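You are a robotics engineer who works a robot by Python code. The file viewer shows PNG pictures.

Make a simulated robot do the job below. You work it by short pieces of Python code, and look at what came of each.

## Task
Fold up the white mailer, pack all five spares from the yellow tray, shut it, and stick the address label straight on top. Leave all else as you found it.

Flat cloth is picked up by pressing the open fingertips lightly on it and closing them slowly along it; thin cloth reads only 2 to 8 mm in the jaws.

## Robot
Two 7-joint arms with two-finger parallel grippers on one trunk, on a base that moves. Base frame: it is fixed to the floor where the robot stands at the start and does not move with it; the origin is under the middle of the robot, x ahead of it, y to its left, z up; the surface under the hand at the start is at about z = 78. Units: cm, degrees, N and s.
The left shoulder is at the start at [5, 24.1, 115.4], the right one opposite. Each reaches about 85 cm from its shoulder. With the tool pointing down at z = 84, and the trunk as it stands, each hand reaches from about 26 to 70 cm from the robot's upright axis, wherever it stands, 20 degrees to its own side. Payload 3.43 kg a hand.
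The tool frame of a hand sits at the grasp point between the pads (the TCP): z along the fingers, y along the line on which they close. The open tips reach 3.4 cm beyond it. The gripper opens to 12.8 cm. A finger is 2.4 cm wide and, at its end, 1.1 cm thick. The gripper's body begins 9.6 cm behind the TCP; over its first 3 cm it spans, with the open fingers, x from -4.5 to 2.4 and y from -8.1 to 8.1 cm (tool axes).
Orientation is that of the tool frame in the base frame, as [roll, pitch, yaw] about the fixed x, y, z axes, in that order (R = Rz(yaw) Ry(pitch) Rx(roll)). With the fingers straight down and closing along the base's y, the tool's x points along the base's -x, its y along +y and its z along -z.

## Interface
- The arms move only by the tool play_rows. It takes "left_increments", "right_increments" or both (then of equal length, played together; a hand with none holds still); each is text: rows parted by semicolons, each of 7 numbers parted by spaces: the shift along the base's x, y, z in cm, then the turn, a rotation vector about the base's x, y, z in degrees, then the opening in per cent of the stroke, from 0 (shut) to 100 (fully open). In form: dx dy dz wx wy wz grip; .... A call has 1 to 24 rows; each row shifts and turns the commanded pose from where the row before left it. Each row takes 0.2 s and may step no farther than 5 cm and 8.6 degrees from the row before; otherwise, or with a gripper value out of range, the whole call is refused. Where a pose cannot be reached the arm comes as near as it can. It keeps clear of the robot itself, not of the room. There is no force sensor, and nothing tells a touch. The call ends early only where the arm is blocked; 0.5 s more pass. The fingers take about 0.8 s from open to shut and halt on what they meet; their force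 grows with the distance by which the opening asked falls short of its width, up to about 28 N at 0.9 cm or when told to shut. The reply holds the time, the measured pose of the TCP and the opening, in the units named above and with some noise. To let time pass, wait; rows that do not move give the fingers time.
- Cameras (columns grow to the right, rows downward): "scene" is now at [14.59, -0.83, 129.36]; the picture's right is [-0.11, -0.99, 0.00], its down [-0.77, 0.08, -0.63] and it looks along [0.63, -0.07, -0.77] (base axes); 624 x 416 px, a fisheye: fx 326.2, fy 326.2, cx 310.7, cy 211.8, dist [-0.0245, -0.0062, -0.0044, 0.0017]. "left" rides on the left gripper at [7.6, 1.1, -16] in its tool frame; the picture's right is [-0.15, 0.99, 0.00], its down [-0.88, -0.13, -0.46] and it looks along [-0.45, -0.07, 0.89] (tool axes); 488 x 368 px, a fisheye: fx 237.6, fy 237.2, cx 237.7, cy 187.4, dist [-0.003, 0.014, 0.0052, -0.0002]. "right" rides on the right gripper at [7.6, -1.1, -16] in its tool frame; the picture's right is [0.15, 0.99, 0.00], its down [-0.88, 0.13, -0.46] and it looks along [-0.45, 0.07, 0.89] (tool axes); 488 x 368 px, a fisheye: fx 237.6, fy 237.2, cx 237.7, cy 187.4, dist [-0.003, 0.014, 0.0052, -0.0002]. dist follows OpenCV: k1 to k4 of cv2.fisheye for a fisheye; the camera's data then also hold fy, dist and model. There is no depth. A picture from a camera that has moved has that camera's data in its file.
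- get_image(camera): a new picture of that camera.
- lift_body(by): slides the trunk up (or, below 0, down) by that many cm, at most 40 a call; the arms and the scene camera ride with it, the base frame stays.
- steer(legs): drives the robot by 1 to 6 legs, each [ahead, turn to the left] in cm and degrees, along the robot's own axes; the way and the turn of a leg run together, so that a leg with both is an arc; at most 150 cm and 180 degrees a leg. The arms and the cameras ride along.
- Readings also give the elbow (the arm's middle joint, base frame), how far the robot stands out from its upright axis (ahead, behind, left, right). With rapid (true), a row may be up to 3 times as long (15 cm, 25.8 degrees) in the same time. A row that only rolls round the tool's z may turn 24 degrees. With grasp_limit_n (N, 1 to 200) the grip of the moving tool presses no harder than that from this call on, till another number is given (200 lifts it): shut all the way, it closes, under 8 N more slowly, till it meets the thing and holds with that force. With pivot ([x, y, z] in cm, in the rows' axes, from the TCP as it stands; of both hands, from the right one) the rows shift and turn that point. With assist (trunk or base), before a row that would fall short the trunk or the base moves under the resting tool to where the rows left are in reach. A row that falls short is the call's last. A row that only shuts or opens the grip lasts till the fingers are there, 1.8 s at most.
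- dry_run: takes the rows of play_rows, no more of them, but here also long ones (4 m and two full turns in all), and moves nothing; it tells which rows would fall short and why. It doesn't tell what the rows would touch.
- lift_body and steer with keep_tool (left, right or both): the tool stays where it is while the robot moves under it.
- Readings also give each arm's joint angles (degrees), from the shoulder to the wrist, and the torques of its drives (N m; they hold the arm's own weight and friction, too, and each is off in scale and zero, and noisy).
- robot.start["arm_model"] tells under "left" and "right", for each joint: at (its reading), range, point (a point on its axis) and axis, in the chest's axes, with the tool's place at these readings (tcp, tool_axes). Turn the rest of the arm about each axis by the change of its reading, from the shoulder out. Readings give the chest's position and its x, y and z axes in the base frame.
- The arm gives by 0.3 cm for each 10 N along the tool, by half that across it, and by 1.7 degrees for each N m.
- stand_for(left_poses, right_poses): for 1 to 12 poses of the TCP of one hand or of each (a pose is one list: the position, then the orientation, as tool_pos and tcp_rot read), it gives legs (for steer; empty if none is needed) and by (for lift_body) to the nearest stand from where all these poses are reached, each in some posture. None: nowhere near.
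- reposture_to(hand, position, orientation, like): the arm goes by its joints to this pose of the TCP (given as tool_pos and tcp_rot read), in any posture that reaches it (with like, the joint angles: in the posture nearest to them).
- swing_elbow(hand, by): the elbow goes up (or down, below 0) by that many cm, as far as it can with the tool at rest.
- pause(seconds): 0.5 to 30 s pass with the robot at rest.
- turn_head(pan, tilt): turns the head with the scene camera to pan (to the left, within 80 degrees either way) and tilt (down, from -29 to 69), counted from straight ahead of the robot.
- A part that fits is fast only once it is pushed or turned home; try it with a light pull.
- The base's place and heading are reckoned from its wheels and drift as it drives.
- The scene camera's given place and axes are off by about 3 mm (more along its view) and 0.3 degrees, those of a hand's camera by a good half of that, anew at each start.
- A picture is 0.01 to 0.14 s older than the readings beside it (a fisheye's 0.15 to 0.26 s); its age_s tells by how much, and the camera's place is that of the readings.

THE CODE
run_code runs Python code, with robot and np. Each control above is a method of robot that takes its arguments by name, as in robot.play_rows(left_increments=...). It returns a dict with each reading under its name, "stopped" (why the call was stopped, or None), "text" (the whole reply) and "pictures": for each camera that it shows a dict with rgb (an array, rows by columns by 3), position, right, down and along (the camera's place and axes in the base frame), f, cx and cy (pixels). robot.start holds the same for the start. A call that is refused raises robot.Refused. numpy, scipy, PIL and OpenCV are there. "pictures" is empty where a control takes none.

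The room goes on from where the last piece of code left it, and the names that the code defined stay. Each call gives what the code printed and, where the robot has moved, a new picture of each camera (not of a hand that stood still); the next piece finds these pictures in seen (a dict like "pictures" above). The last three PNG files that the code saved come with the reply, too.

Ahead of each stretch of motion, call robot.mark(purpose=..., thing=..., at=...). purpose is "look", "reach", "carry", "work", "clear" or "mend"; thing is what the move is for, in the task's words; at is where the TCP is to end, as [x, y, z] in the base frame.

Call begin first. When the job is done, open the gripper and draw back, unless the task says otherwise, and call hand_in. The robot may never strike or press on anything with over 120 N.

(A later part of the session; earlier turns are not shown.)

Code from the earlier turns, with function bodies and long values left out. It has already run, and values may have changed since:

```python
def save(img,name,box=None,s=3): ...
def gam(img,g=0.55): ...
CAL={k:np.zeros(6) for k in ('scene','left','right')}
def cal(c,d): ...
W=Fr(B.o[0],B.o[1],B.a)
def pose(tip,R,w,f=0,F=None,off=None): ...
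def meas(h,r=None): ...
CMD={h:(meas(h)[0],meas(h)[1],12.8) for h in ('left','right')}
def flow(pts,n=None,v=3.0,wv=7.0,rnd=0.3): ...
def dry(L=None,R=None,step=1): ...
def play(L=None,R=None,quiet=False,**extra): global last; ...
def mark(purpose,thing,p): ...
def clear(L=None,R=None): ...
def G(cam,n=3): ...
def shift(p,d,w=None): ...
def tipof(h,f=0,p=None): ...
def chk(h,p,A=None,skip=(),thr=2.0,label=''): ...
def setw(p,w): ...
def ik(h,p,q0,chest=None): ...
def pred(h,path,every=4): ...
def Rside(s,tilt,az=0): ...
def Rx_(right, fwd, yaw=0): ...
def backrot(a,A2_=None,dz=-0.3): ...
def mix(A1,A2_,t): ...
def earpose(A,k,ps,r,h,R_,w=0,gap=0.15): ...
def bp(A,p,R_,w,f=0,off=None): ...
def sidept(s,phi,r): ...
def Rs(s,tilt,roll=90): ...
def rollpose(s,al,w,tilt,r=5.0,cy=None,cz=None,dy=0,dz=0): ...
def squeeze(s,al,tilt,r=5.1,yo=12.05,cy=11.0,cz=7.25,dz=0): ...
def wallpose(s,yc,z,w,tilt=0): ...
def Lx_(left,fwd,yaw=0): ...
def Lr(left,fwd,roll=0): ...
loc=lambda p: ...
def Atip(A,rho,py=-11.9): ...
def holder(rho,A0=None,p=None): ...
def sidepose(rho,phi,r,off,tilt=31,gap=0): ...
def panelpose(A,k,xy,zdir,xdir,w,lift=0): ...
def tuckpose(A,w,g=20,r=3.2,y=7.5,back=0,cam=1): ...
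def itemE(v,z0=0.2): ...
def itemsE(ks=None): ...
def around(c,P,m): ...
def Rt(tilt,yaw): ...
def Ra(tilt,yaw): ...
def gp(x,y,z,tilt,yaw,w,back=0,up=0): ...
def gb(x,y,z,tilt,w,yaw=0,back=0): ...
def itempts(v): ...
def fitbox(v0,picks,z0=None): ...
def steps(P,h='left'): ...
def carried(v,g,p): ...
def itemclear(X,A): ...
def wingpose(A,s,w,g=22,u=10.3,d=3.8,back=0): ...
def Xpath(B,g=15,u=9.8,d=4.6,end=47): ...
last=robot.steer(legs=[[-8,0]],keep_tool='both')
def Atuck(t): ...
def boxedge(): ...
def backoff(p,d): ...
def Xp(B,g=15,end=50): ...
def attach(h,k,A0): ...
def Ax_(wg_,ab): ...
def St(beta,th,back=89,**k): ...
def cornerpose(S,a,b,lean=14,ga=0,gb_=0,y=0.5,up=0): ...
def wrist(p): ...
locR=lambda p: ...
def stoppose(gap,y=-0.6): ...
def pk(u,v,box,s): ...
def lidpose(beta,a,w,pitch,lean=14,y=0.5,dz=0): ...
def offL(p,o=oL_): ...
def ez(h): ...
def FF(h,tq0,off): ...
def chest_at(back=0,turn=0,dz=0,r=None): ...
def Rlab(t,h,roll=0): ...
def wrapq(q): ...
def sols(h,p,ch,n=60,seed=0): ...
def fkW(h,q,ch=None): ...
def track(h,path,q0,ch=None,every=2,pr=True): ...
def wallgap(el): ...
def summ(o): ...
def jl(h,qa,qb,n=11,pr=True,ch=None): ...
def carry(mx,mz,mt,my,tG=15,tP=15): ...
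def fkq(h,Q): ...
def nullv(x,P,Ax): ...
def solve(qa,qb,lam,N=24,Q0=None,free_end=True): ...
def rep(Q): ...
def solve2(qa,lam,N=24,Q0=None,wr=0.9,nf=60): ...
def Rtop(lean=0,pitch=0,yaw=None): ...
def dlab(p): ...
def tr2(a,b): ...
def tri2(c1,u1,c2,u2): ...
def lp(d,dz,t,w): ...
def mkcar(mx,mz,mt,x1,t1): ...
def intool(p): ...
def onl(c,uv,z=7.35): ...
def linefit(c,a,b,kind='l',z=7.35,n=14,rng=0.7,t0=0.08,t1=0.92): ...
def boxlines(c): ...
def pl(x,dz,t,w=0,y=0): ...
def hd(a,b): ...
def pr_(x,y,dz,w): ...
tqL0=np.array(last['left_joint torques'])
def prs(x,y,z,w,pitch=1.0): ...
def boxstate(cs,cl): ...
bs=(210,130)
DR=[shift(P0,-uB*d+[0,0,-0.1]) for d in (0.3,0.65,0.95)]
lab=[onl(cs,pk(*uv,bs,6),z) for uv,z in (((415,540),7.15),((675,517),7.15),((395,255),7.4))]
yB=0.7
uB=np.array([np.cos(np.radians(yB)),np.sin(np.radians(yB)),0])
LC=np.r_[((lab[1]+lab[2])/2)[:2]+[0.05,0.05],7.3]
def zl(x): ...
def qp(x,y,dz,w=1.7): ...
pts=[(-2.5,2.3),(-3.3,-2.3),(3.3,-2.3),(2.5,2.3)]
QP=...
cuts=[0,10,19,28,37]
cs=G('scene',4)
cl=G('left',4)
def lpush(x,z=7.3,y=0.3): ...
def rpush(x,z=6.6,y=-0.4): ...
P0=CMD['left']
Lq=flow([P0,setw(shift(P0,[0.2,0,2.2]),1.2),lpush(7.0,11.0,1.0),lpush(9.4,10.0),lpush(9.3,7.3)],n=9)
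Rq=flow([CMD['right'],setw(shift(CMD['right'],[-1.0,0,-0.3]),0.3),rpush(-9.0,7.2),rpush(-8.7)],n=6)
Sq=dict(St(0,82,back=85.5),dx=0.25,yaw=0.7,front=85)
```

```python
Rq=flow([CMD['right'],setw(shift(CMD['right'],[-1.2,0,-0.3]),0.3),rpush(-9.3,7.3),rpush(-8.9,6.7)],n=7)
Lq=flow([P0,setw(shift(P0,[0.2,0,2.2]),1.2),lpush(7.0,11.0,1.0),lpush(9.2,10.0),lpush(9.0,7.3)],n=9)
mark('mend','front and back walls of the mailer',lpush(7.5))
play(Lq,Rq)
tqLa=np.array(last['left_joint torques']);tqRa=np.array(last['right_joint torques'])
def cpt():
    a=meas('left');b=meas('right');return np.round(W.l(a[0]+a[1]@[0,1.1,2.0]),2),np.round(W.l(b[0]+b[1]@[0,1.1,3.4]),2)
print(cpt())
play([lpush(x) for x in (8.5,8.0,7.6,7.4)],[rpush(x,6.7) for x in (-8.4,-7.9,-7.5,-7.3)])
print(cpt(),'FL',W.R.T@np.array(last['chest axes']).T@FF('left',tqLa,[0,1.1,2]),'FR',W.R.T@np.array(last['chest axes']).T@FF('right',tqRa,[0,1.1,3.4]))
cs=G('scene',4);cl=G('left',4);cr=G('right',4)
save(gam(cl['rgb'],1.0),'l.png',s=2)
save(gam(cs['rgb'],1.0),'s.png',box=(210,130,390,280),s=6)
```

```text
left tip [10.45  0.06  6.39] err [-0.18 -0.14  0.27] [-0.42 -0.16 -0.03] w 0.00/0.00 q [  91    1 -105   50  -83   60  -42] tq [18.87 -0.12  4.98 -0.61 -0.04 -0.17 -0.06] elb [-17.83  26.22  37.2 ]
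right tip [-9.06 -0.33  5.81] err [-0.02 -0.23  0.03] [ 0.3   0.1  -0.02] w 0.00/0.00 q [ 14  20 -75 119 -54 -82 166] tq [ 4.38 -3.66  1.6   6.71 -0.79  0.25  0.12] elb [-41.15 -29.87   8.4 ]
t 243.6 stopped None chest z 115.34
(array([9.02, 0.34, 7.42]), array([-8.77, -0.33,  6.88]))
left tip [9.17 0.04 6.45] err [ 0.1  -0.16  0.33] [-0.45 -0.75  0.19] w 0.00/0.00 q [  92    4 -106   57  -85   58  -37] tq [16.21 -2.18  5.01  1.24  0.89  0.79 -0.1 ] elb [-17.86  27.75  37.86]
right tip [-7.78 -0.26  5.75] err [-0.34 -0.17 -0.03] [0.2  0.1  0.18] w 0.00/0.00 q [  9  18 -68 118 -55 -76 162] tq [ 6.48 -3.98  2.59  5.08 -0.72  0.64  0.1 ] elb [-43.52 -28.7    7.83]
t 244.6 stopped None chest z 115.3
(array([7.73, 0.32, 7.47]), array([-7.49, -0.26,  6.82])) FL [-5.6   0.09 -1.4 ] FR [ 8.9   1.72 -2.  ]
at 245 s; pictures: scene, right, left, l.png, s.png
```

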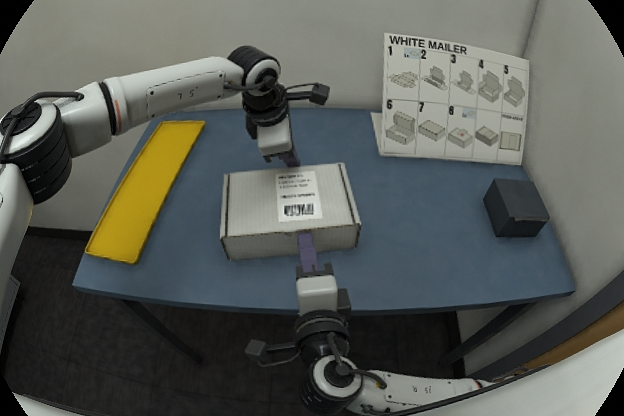

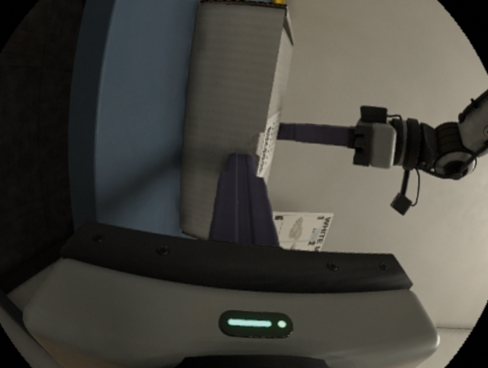

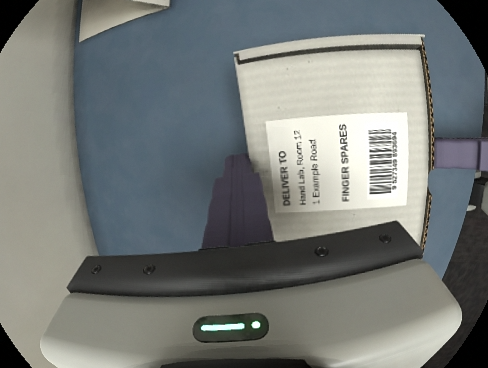

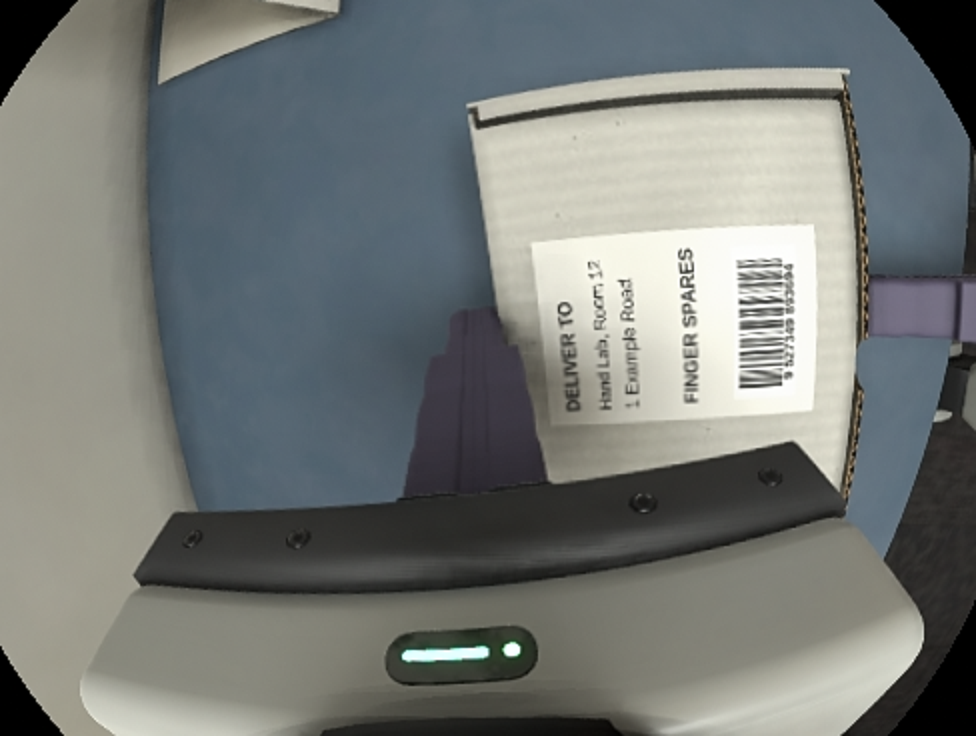

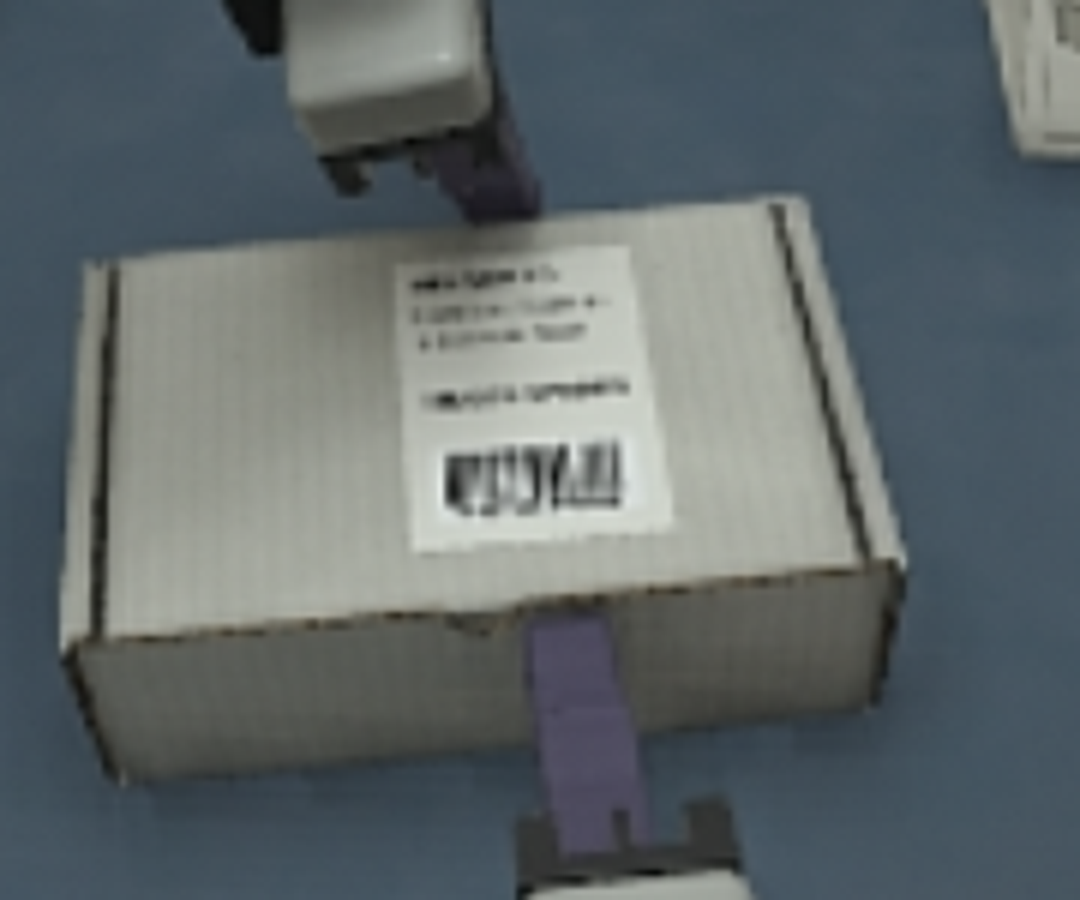

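```python
PL_=CMD['left'];PR_=CMD['right']
EL=pose([-3,15,22],Rtop(8,4,yB),12.8)
Lq=flow([PL_,shift(PL_,[1.6,0,0.3]),shift(PL_,[1.6,0.8,5]),setw(pose([3,7,18],Rtop(10,10,yB),0),5),EL],n=12)
ER=pose([-4,-27,15],Rlab(18,-3),12.8)
Rq=flow([PR_,shift(PR_,[-1.8,0,0.1]),pose([-10,-6,8.5],Rlab(16,0),0),pose([-8.5,-16,12],Rlab(18,-2),3),ER],n=13)
Sq=dict(St(0,88,back=90),dx=0.1,yaw=0.6,front=90)
for p in Lq[::2]: chk('left',p,Sq,thr=2.5)
for p in Rq[::2]: chk('right',p,Sq,thr=2.5)
steps(Lq);steps(Rq,'right');clear(Lq,Rq)
o=track('right',Rq,last['right_joint angles']);print(summ(o))
r=dry(Lq,Rq)
```

```text
f: back 1.2 lid 1.2 | b: 
 f:  | b: 
 f:  | b: 
 f:  | b: 
 f:  | b: 
 f:  | b: 
 f: front 1.1 tuck 1.4 lid 1.5 | b: 
 f: front 2.4 | b: 
 f:  | b: 
 f:  | b: 
 f:  | b: 
 f:  | b: 
 f:  | b: 
12 rows; max step 2.6 cm 1.6 deg
13 rows; max step 2.6 cm 0.7 deg
hand-hand [13.5 15.5 17.1 17.9 17.8 18.5 20.4 23.2 25.9 26.8 28.5 30.5 31.3] body over table L 16.0 R 2.6
0 [  8  18 -69 118 -57 -77 162] elb [-44.  -28.6   7.5] m 10 e 0.001 tip [-8.8 -0.1  5.9]
2 [  6  25 -67 128 -54 -79 159] elb [-44.9 -32.5   8.6] m 13 e 0.000 tip [-9.8 -4.5  7.8]
4 [  6  34 -62 136 -47 -79 159] elb [-45.2 -36.6  10.7] m 8 e 0.000 tip [-9.5 -9.3  9.7]
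6 [  6  43 -56 141 -39 -78 160] elb [-45.3 -40.9  13.7] m 3 e 0.000 tip [ -8.7 -14.2  11.4]
8 [  6  54 -48 144 -30 -74 165] elb [-45.5 -45.1  18. ] m 0 e 0.000 tip [ -7.3 -18.9  12.8]
10 [  5  65 -41 143 -22 -67 171] elb [-45.9 -48.5  23.3] m 1 e 0.000 tip [ -5.4 -23.6  14.1]
12 [  5  74 -37 141 -18 -62 177] elb [-46.4 -50.3  27.5] m -5 e 0.000 tip [ -4. -27.  15.]
(np.float64(-4.934807703222333), np.float64(-1.0239758326228143), np.float64(-28.606863260305563), np.float64(5.755436591692103), np.float64(0.0009003691685102645))
every row is in reach
at 245 s; pictures: scene
```

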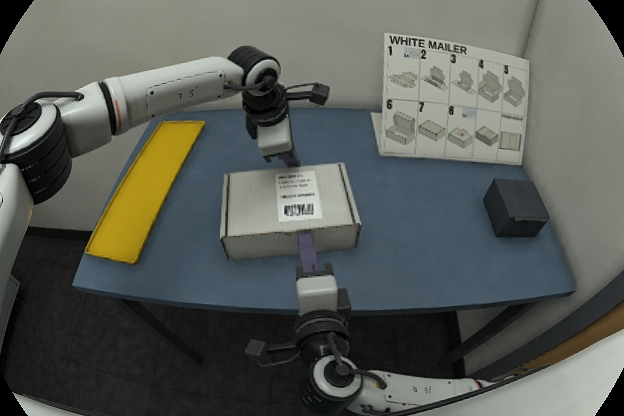

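```python
def mkret(end,t,h,mid):
    return flow([PR_,shift(PR_,[-1.7,0,0.2]),pose([-9.6,-1.5,9.5],Rlab(14,0),0),pose(mid,Rlab((14+t)/2,h/2),3),pose(end,Rlab(t,h),12.8)],n=14)
opts=[([-2,-18,23],10,0,[-6,-8,16]),([0,-20,22],20,0,[-5,-8,16]),([-2,-16,24],0,0,[-6,-7,16]),([0,-22,20],5,-5,[-5,-8,15]),([-3,-6,24],10,0,[-7,-3,16]),([-3,-20,24],-5,-10,[-6,-8,16]),([0,-24,18],0,-10,[-4,-9,14]),([-6,-2,25],0,0,[-8,-1,16])]
for e in opts:
    Rq=mkret(*e);o=track('right',Rq,last['right_joint angles'],pr=False)
    print(e[:3],np.round(o[-1][0]).astype(int),np.round(o[-1][1]),'wr',np.round(fkW('right',o[-1][0])[2]),'m %.0f wall %.1f maxy %.0f dq %.0f e %.2f'%summ(o))
```

```text
([-2, -18, 23], 10, 0) [ 17  49 -39 144 -17 -73 153] [-41. -43.  17.] wr [-29. -18.  28.] m -0 wall 6.6 maxy -29 dq 5 e 0.00
([0, -20, 22], 20, 0) [ 21  47 -28 141   3 -78 142] [-39. -43.  17.] wr [-25. -20.  31.] m 2 wall 7.5 maxy -29 dq 6 e 0.00
([-2, -16, 24], 0, 0) [ 16  47 -47 141 -37 -69 161] [-41. -42.  16.] wr [-29. -16.  24.] m 3 wall 7.6 maxy -29 dq 4 e 0.00
([0, -22, 20], 5, -5) [ 13  52 -41 136 -32 -67 166] [-43. -45.  18.] wr [-27. -20.  22.] m 6 wall 5.1 maxy -29 dq 4 e 0.00
([-3, -6, 24], 10, 0) [ 23  18 -52 138 -35 -87 137] [-36. -29.  10.] wr [-30.  -6.  29.] m 6 wall 20.4 maxy -29 dq 3 e 0.00
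([-3, -20, 24], -5, -10) [ 13  45 -49 138 -51 -75 165] [-42. -42.  15.] wr [-29. -15.  22.] m 6 wall 8.2 maxy -29 dq 4 e 0.00
([0, -24, 18], 0, -10) [ 10  51 -45 130 -46 -68 175] [-44. -44.  17.] wr [-27. -19.  18.] m -3 wall 5.6 maxy -29 dq 4 e 0.00
([-6, -2, 25], 0, 0) [ 19  14 -64 134 -55 -83 143] [-38. -27.   9.] wr [-33.  -2.  25.] m 10 wall 20.5 maxy -27 dq 3 e 0.00
at 245 s; pictures: none, as the robot has not moved
```

```python
Rq=mkret([-3,-6,25],4,0,[-7.5,-3,16])
o=track('right',Rq,last['right_joint angles'],every=3);print(summ(o))
for p in Rq[::2]: chk('right',p,Sq,thr=2.5)
EL=pose([-3,19,24],Rtop(8,4,yB),12.8)
Lq=flow([PL_,shift(PL_,[1.6,0,0.3]),shift(PL_,[1.6,0.8,5]),setw(pose([3,8,18],Rtop(10,10,yB),0),5),EL],n=14)
clear(Lq,Rq);steps(Lq);steps(Rq,'right');dry(Lq,Rq)
mark('clear','shut mailer',Rq[-1])
play(Lq[:9],Rq[:3])
cs=G('scene',5);cl=G('left',5);cr=G('right',5)
save(gam(cl['rgb'],1.0),'l.png',s=2)
save(gam(cr['rgb'],0.8),'r.png',box=(150,0,350,250),s=4)
save(gam(cs['rgb'],1.0),'s.png',box=(210,130,390,280),s=6)
```

```text
0 [  8  18 -69 118 -56 -77 161] elb [-43.7 -28.5   7.5] m 11 e 0.000 tip [-8.4 -0.1  5.9]
3 [  8  19 -68 126 -56 -81 156] elb [-43.8 -29.2   7.7] m 16 e 0.000 tip [-9.4 -1.6 10.1]
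6 [ 12  20 -66 131 -54 -82 151] elb [-42.  -29.5   8.1] m 13 e 0.000 tip [-7.8 -2.8 15.1]
9 [ 16  20 -61 134 -49 -82 147] elb [-39.7 -29.8   8.9] m 10 e 0.000 tip [-5.6 -4.3 19.8]
12 [ 21  20 -56 137 -42 -82 143] elb [-37. -30.  10.] m 7 e 0.000 tip [-3.3 -5.8 24.3]
13 [ 22  20 -55 137 -41 -82 142] elb [-36.6 -30.1  10.2] m 7 e 0.000 tip [-3. -6. 25.]
(np.float64(7.110545046174593), np.float64(20.321153987117235), np.float64(-28.532095094658157), np.float64(3.066630960238257), np.float64(0.0003625732993263717))
 f: front 0.6 tuck 1.0 lid 1.0 | b: 
 f: front 2.2 | b: 
 f:  | b: 
 f:  | b: 
 f:  | b: 
 f:  | b: 
 f:  | b: 
hand-hand [13.2 14.9 15.6 15.1 13.8 12.  10.9 10.9 12.2 14.3 16.8 17.3 17.2 17.3] body over table L 16.0 R 2.6
14 rows; max step 2.5 cm 1.1 deg
14 rows; max step 1.7 cm 1.3 deg
every row is in reach
left tip [ 1.68  9.82 19.31] err [-0.22 -0.28  0.16] [-0.61 -0.51  0.18] w 6.49/6.51 q [ 109   24 -103   82  -74   74  -34] tq [15.57 -1.32  6.31 -1.34  0.02 -0.05 -0.09] elb [-21.35  38.13  45.96]
right tip [-9.71 -1.38  8.54] err [-0.24 -0.28  0.04] [0.   0.02 0.08] w 0.00/0.00 q [ 18  22 -78 124 -52 -88 164] tq [ 5.43 -3.37  1.88  5.76 -0.77  0.39  0.2 ] elb [-39.41 -30.59   9.07]
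t 247.5 stopped None chest z 115.17
at 248 s; pictures: scene, right, left, l.png, r.png, s.png
```

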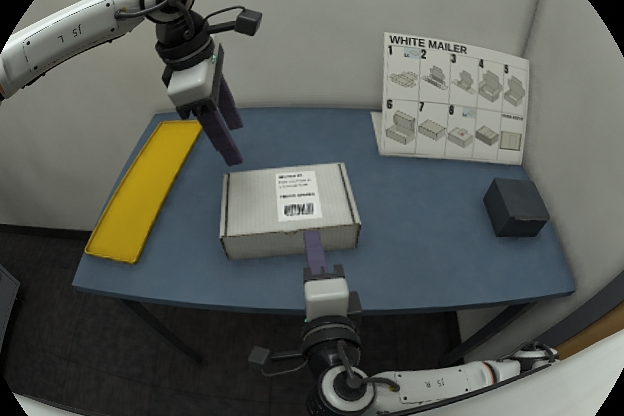

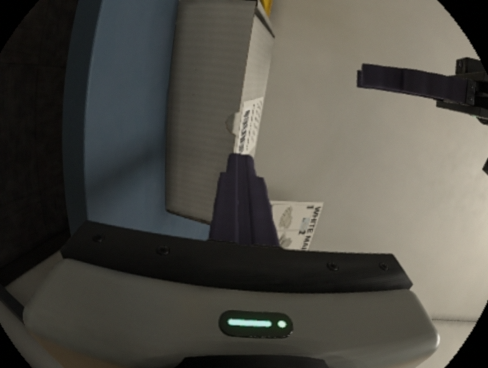

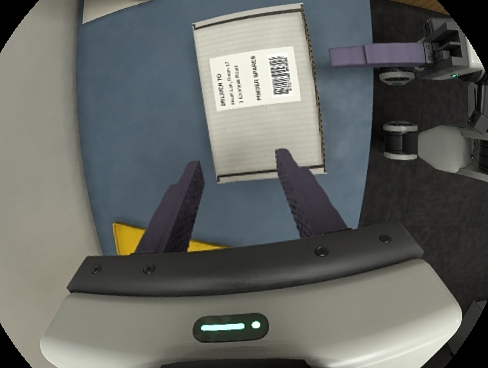

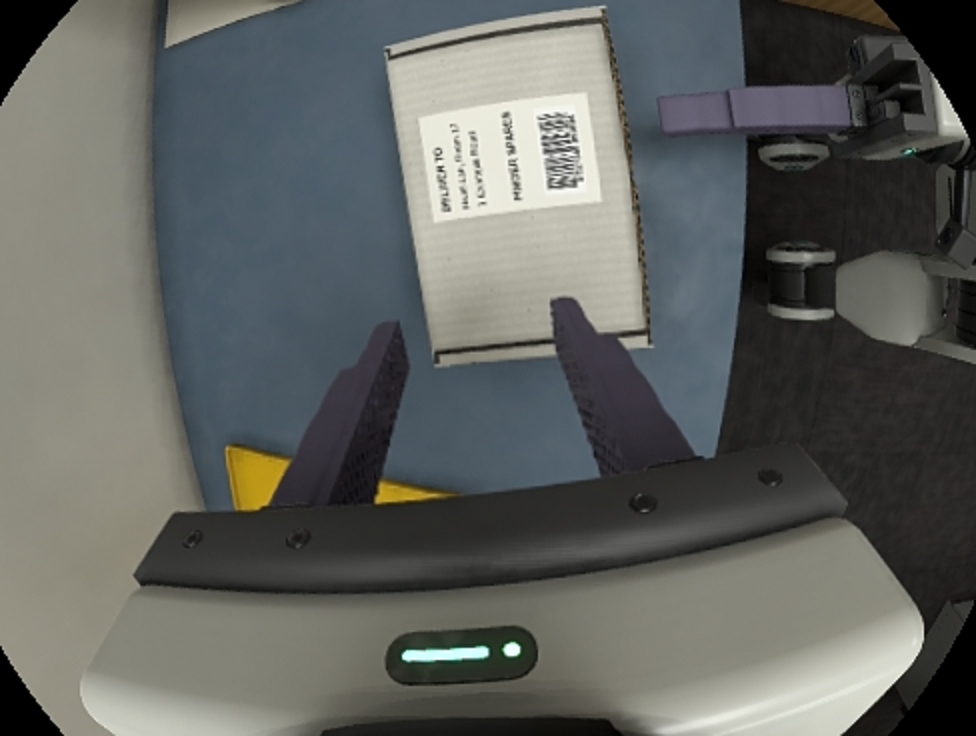

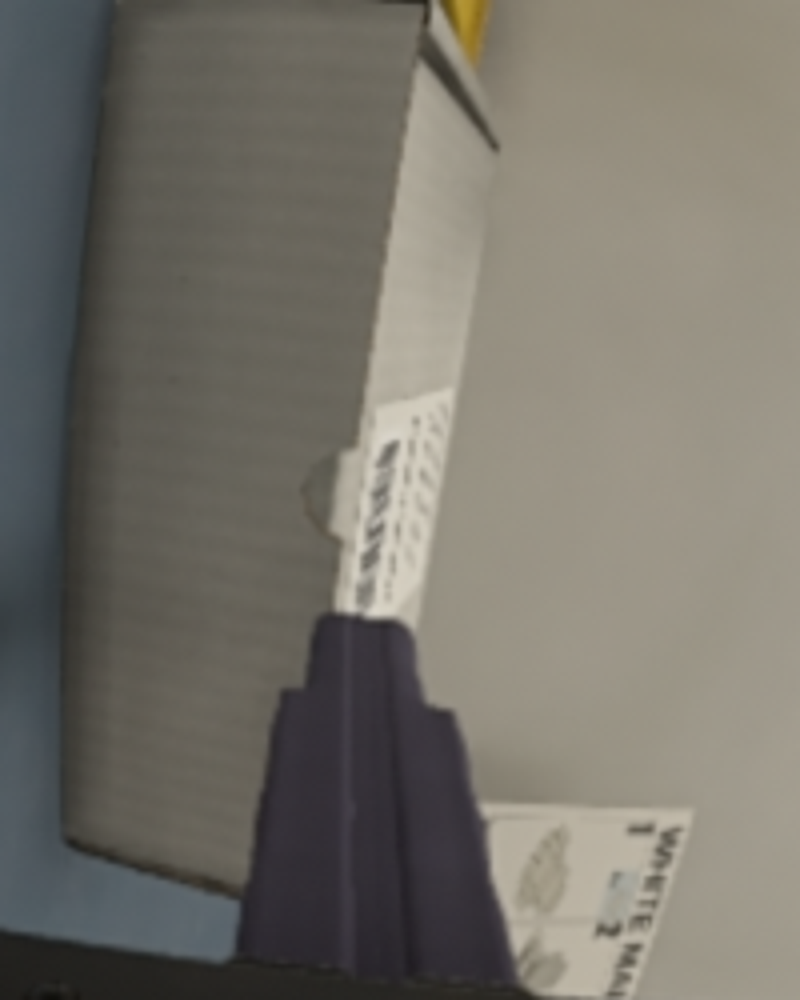

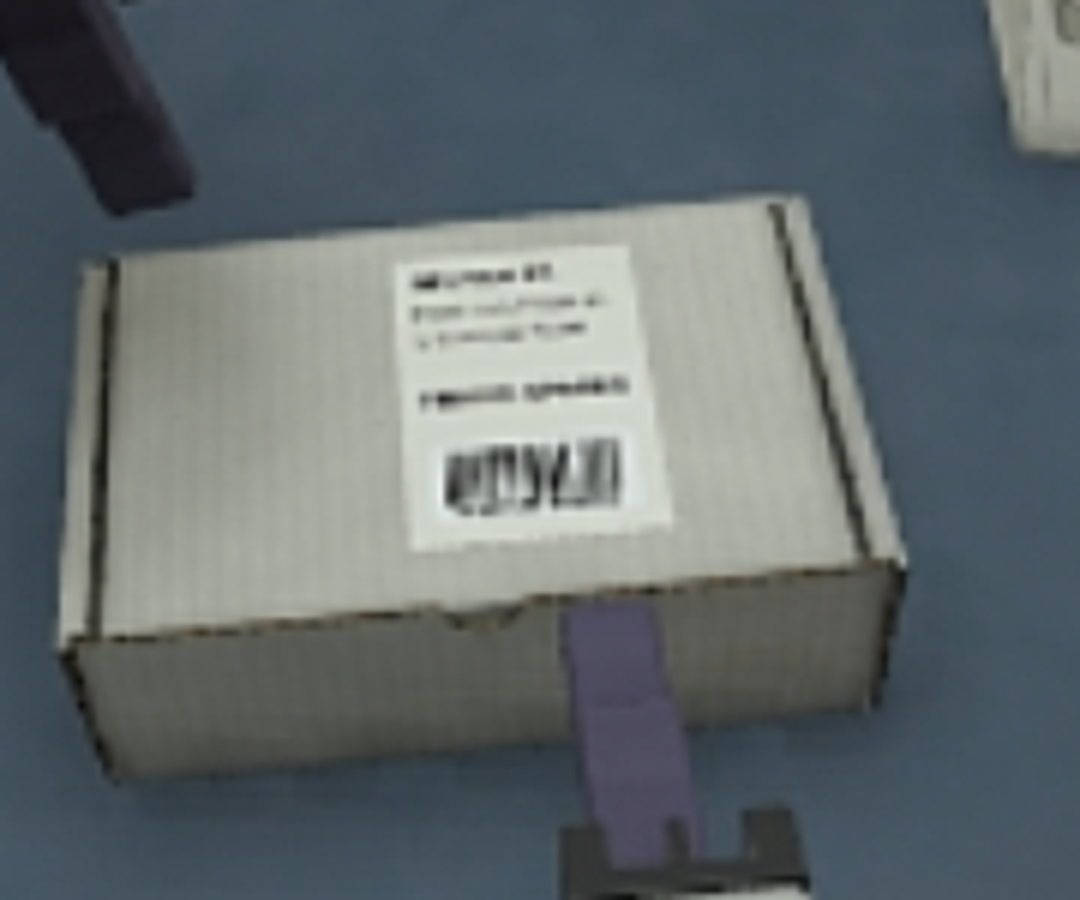

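```python
for nm,c in (('left',cl),('scene',cs)):
    print(nm)
    print(' label right edge',linefit(c,(-5.2,-3.6),(6,-3.55),'e',7.25,rng=0.5,n=16))
    print(' label left edge ',linefit(c,(-5.2,3.95),(6,4.0),'e',7.25,rng=0.5,n=16))
    print(' label far edge  ',linefit(c,(6.1,-3.4),(6.1,3.8),'e',7.35,rng=0.6,n=12))
    print(' label near edge ',linefit(c,(-5.3,-3.4),(-5.3,3.8),'e',7.12,rng=0.6,n=12))
    print(' right gap       ',linefit(c,(-7,-8.8),(7.4,-8.75),'l',7.3))
    print(' left gap        ',linefit(c,(-3 if nm=='left' else -7,13.0),(7.4,13.05),'l',7.3))
    print(' back edge       ',linefit(c,(7.75,-8),(7.65,12),'e',7.4))
o=track('right',Rq[3:],last['right_joint angles'],pr=False);print(np.round(o[-1][0]),np.round(o[-1][1]),summ(o))
r=dry(Lq[9:],Rq[3:])
if 'every row is in reach' in r['text'] and summ(o)[1]>10:
    mark('clear','shut mailer',Rq[-1])
    play(Lq[9:],Rq[3:]+[Rq[-1]]*2)
cs=G('scene',5);cl=G('left',5)
save(gam(cl['rgb'],1.0),'l.png',s=2)
save(gam(cs['rgb'],0.85),'s.png',s=2)
save(gam(robot.start['pictures']['scene']['rgb'],0.85),'s0.png',s=2)
```

```text
left
 label right edge (array([ 0.4 , -3.41]), np.float64(0.02), 16, 0.011)
 label left edge  (array([0.4 , 4.18]), np.float64(0.67), 14, 0.009)
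 label far edge   (array([5.94, 0.2 ]), np.float64(99.25), 12, 0.192)
 label near edge  (array([-4.95,  0.2 ]), np.float64(90.35), 12, 0.017)
 right gap        (array([ 0.2 , -8.53]), np.float64(0.68), 14, 0.007)
 left gap         (array([ 2.2 , 13.32]), np.float64(1.2), 12, 0.01)
 back edge        (array([8.07, 2.  ]), np.float64(90.88), 14, 0.013)
scene
 label right edge (array([ 0.4 , -3.63]), np.float64(0.44), 15, 0.048)
 label left edge  (array([0.4 , 3.94]), np.float64(-0.1), 16, 0.042)
 label far edge   (array([5.79, 0.2 ]), np.float64(96.71), 12, 0.202)
 label near edge  (array([-5.21,  0.2 ]), np.float64(90.31), 12, 0.076)
 right gap        (array([ 0.2 , -8.78]), np.float64(0.89), 14, 0.03)
 left gap         (array([ 0.2 , 13.03]), np.float64(1.45), 12, 0.024)
 back edge        (array([7.77, 2.  ]), np.float64(91.1), 13, 0.092)
[ 32.  26. -63. 137. -38. -89. 150.] [-33. -33.  13.] (np.float64(6.75882009991102), np.float64(18.465740757439672), np.float64(-30.61768999819975), np.float64(2.228062186348552), np.float64(0.00036073242641218676))
every row is in reach
left tip [-3.13 18.75 24.1 ] err [-0.16 -0.22  0.09] [-0.52 -0.46 -0.09] w 12.78/12.80 q [ 115   37 -101   90  -68   85  -38] tq [14.41 -2.79  6.64 -1.42  0.07  0.01 -0.06] elb [-25.62  44.47  47.74]
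right tip [-3.22 -6.3  24.74] err [-0.22 -0.32 -0.27] [ 0.1  -0.1   0.28] w 12.81/12.80 q [ 28  25 -61 138 -39 -87 148] tq [ 7.48 -1.04  2.3   4.44 -0.69  0.85  0.28] elb [-34.07 -32.51  12.13]
t 250.3 stopped None chest z 115.21
at 250 s; pictures: scene, right, left, l.png, s.png, s0.png
```

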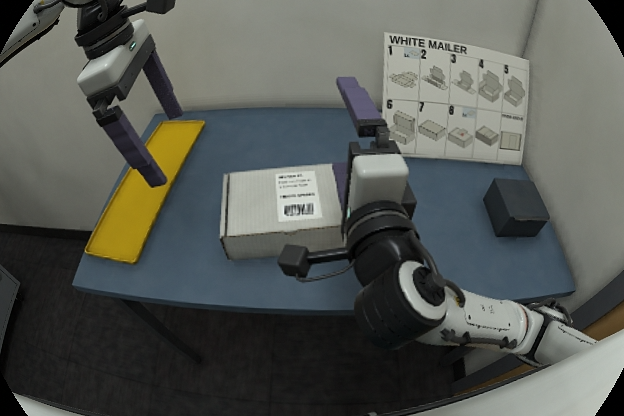

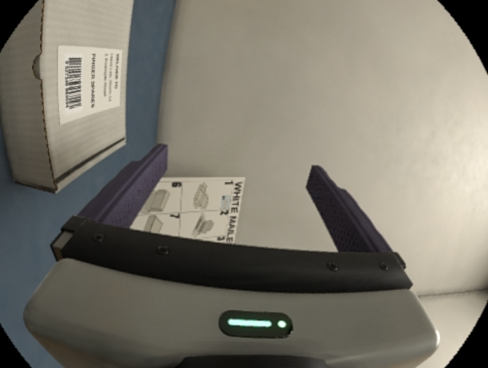

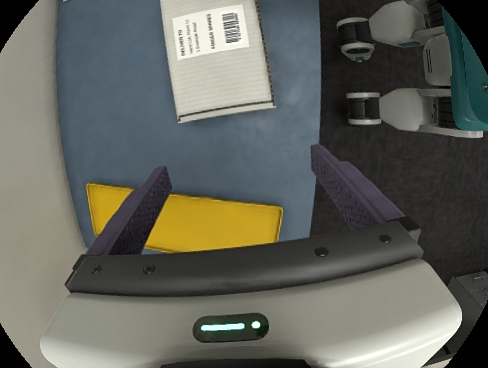

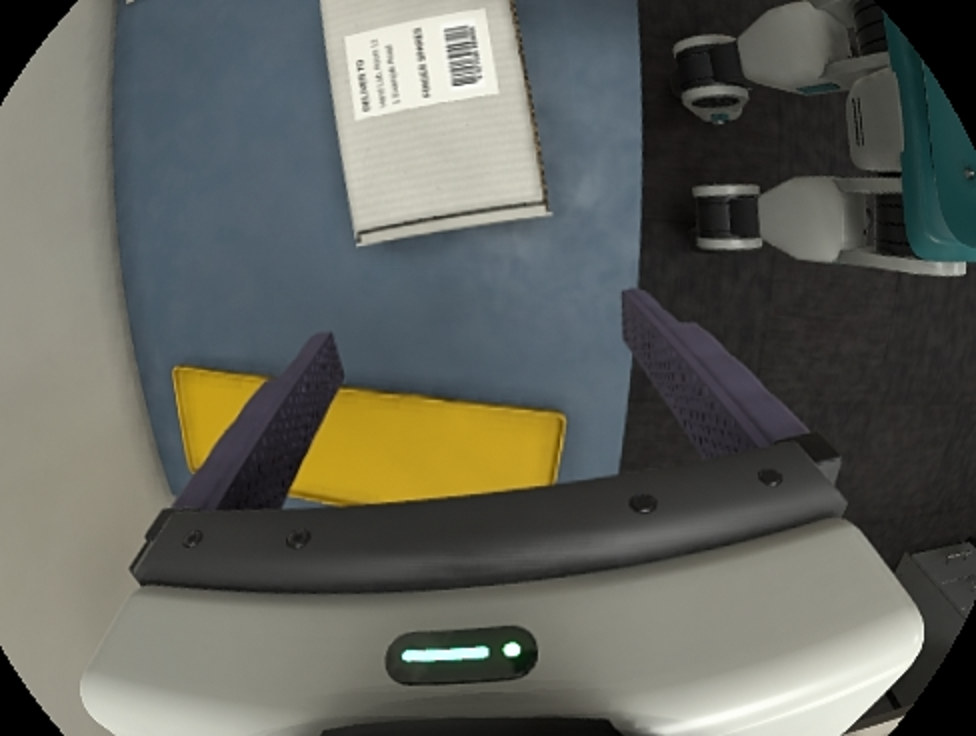

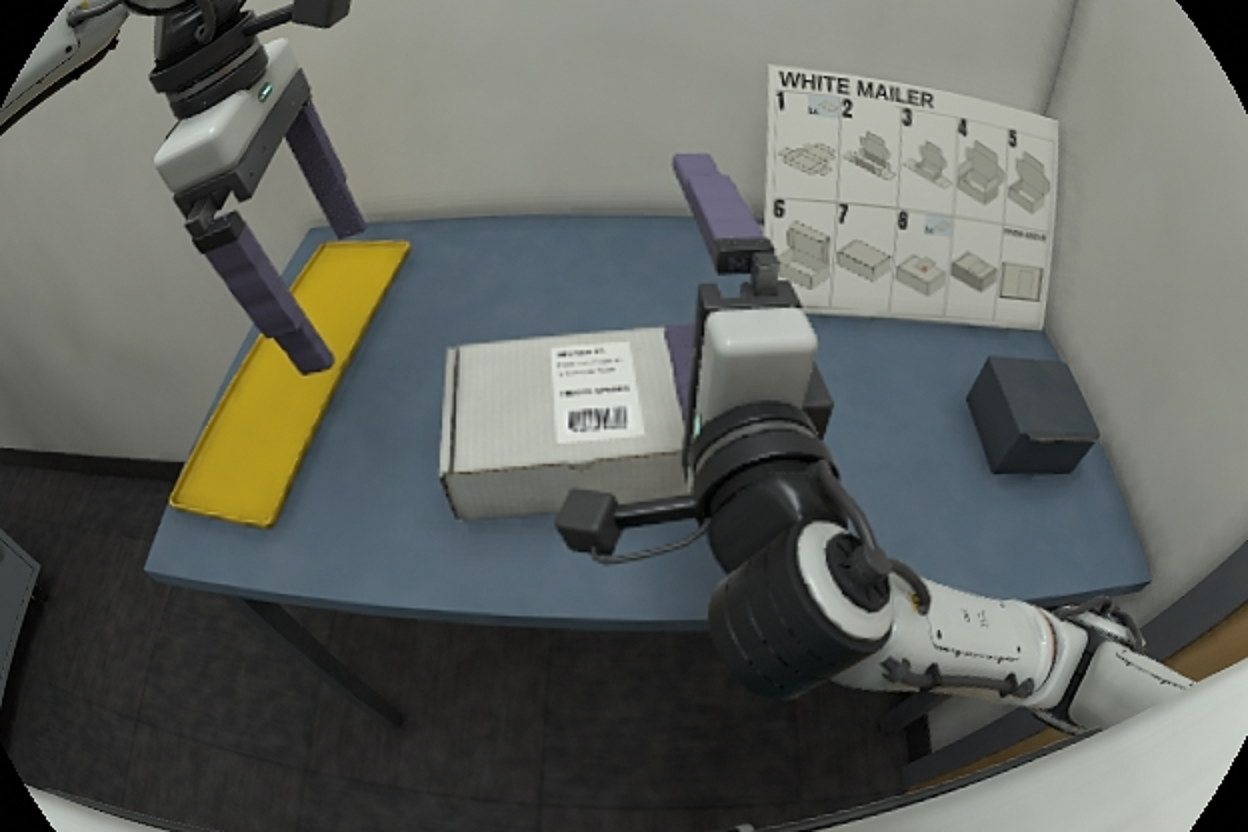

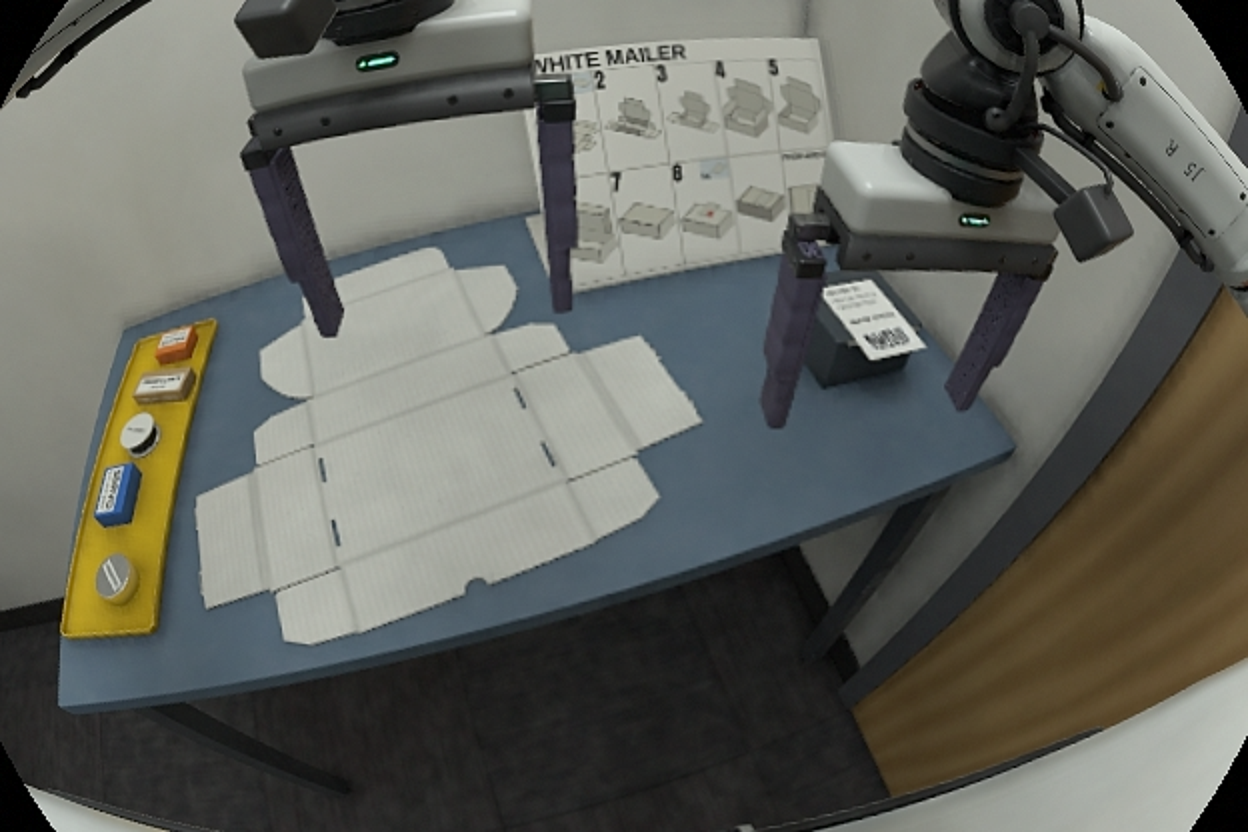

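```python
a=G('right',5);robot.pause(seconds=5);b=G('right',5)
d=np.abs(np.asarray(a['rgb']).astype(float)-np.asarray(b['rgb']).astype(float)).mean(2)[0:195,10:135]
print('mean diff %.2f, 99.5%% %.1f'%(d.mean(),np.percentile(d,99.5)))
save(np.hstack([gam(a['rgb'],0.8)[0:200,0:150],gam(b['rgb'],0.8)[0:200,0:150]]),'r.png',s=4)
c0_=cal(robot.start['pictures']['scene'],CAL['scene']);cs=G('scene',3)
for nm,u0,u1,z in (('tray near right',(157,633),(272,527),1),('tray far right',(217,320),(410,242),1),('dispenser base',(826,387),(993,473),0)):
    print(nm,np.round(onl(c0_,np.array(u0)/2-0.5,z),1),np.round(onl(cs,np.array(u1)/2-0.5,z),1))
```

```text
mean diff 8.12, 99.5% 16.1
tray near right [-8.2 32.4  1. ] [-8.  32.9  1. ]
tray far right [36.4 22.8  1. ] [36.8 23.5  1. ]
dispenser base [ -8.9 -42.2   0. ] [ -8.8 -41.5   0. ]
at 255 s; pictures: scene, r.png
```

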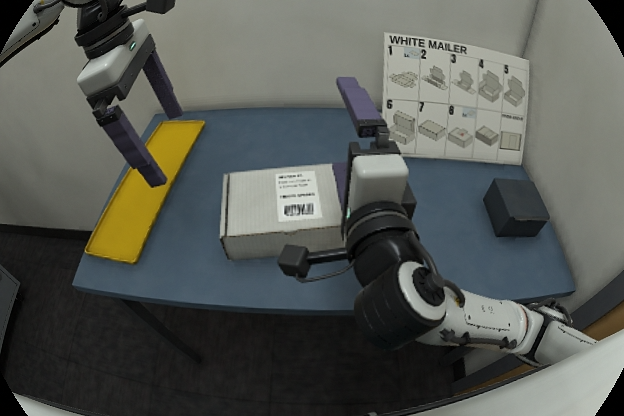

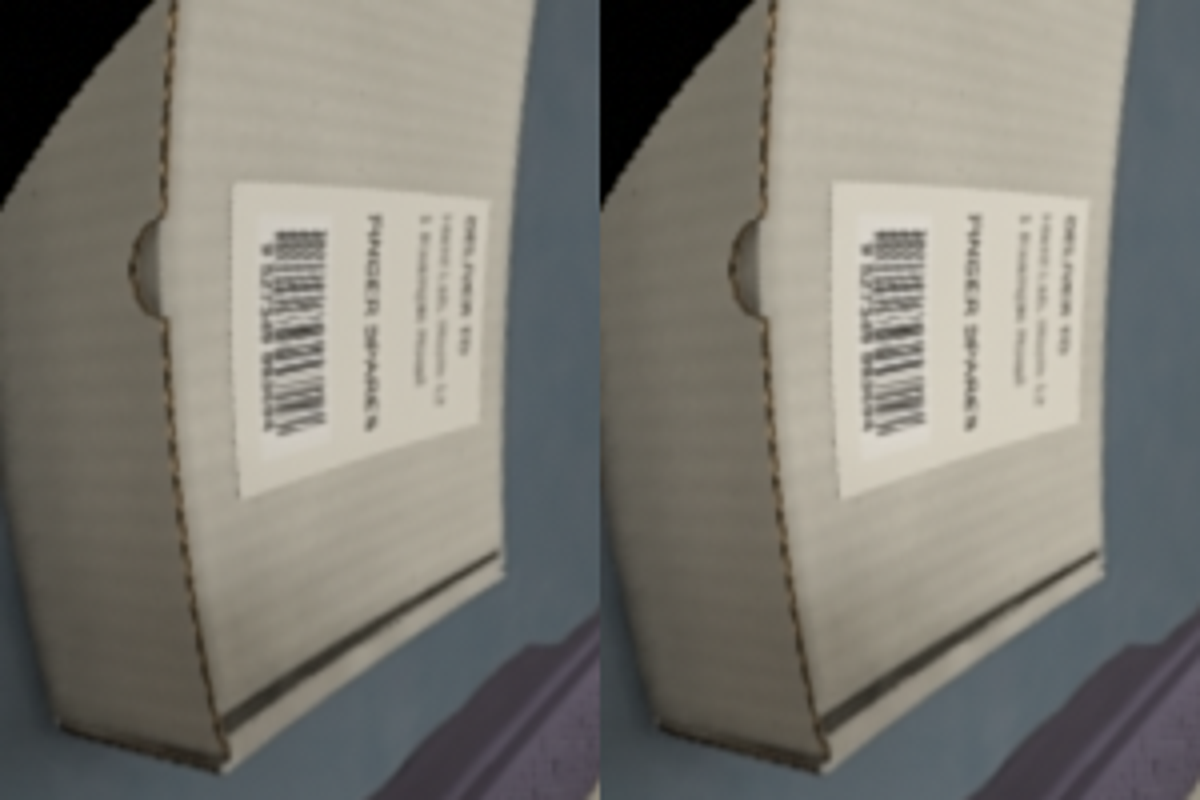

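Request:
hand_in()

```text
Handed in.
```

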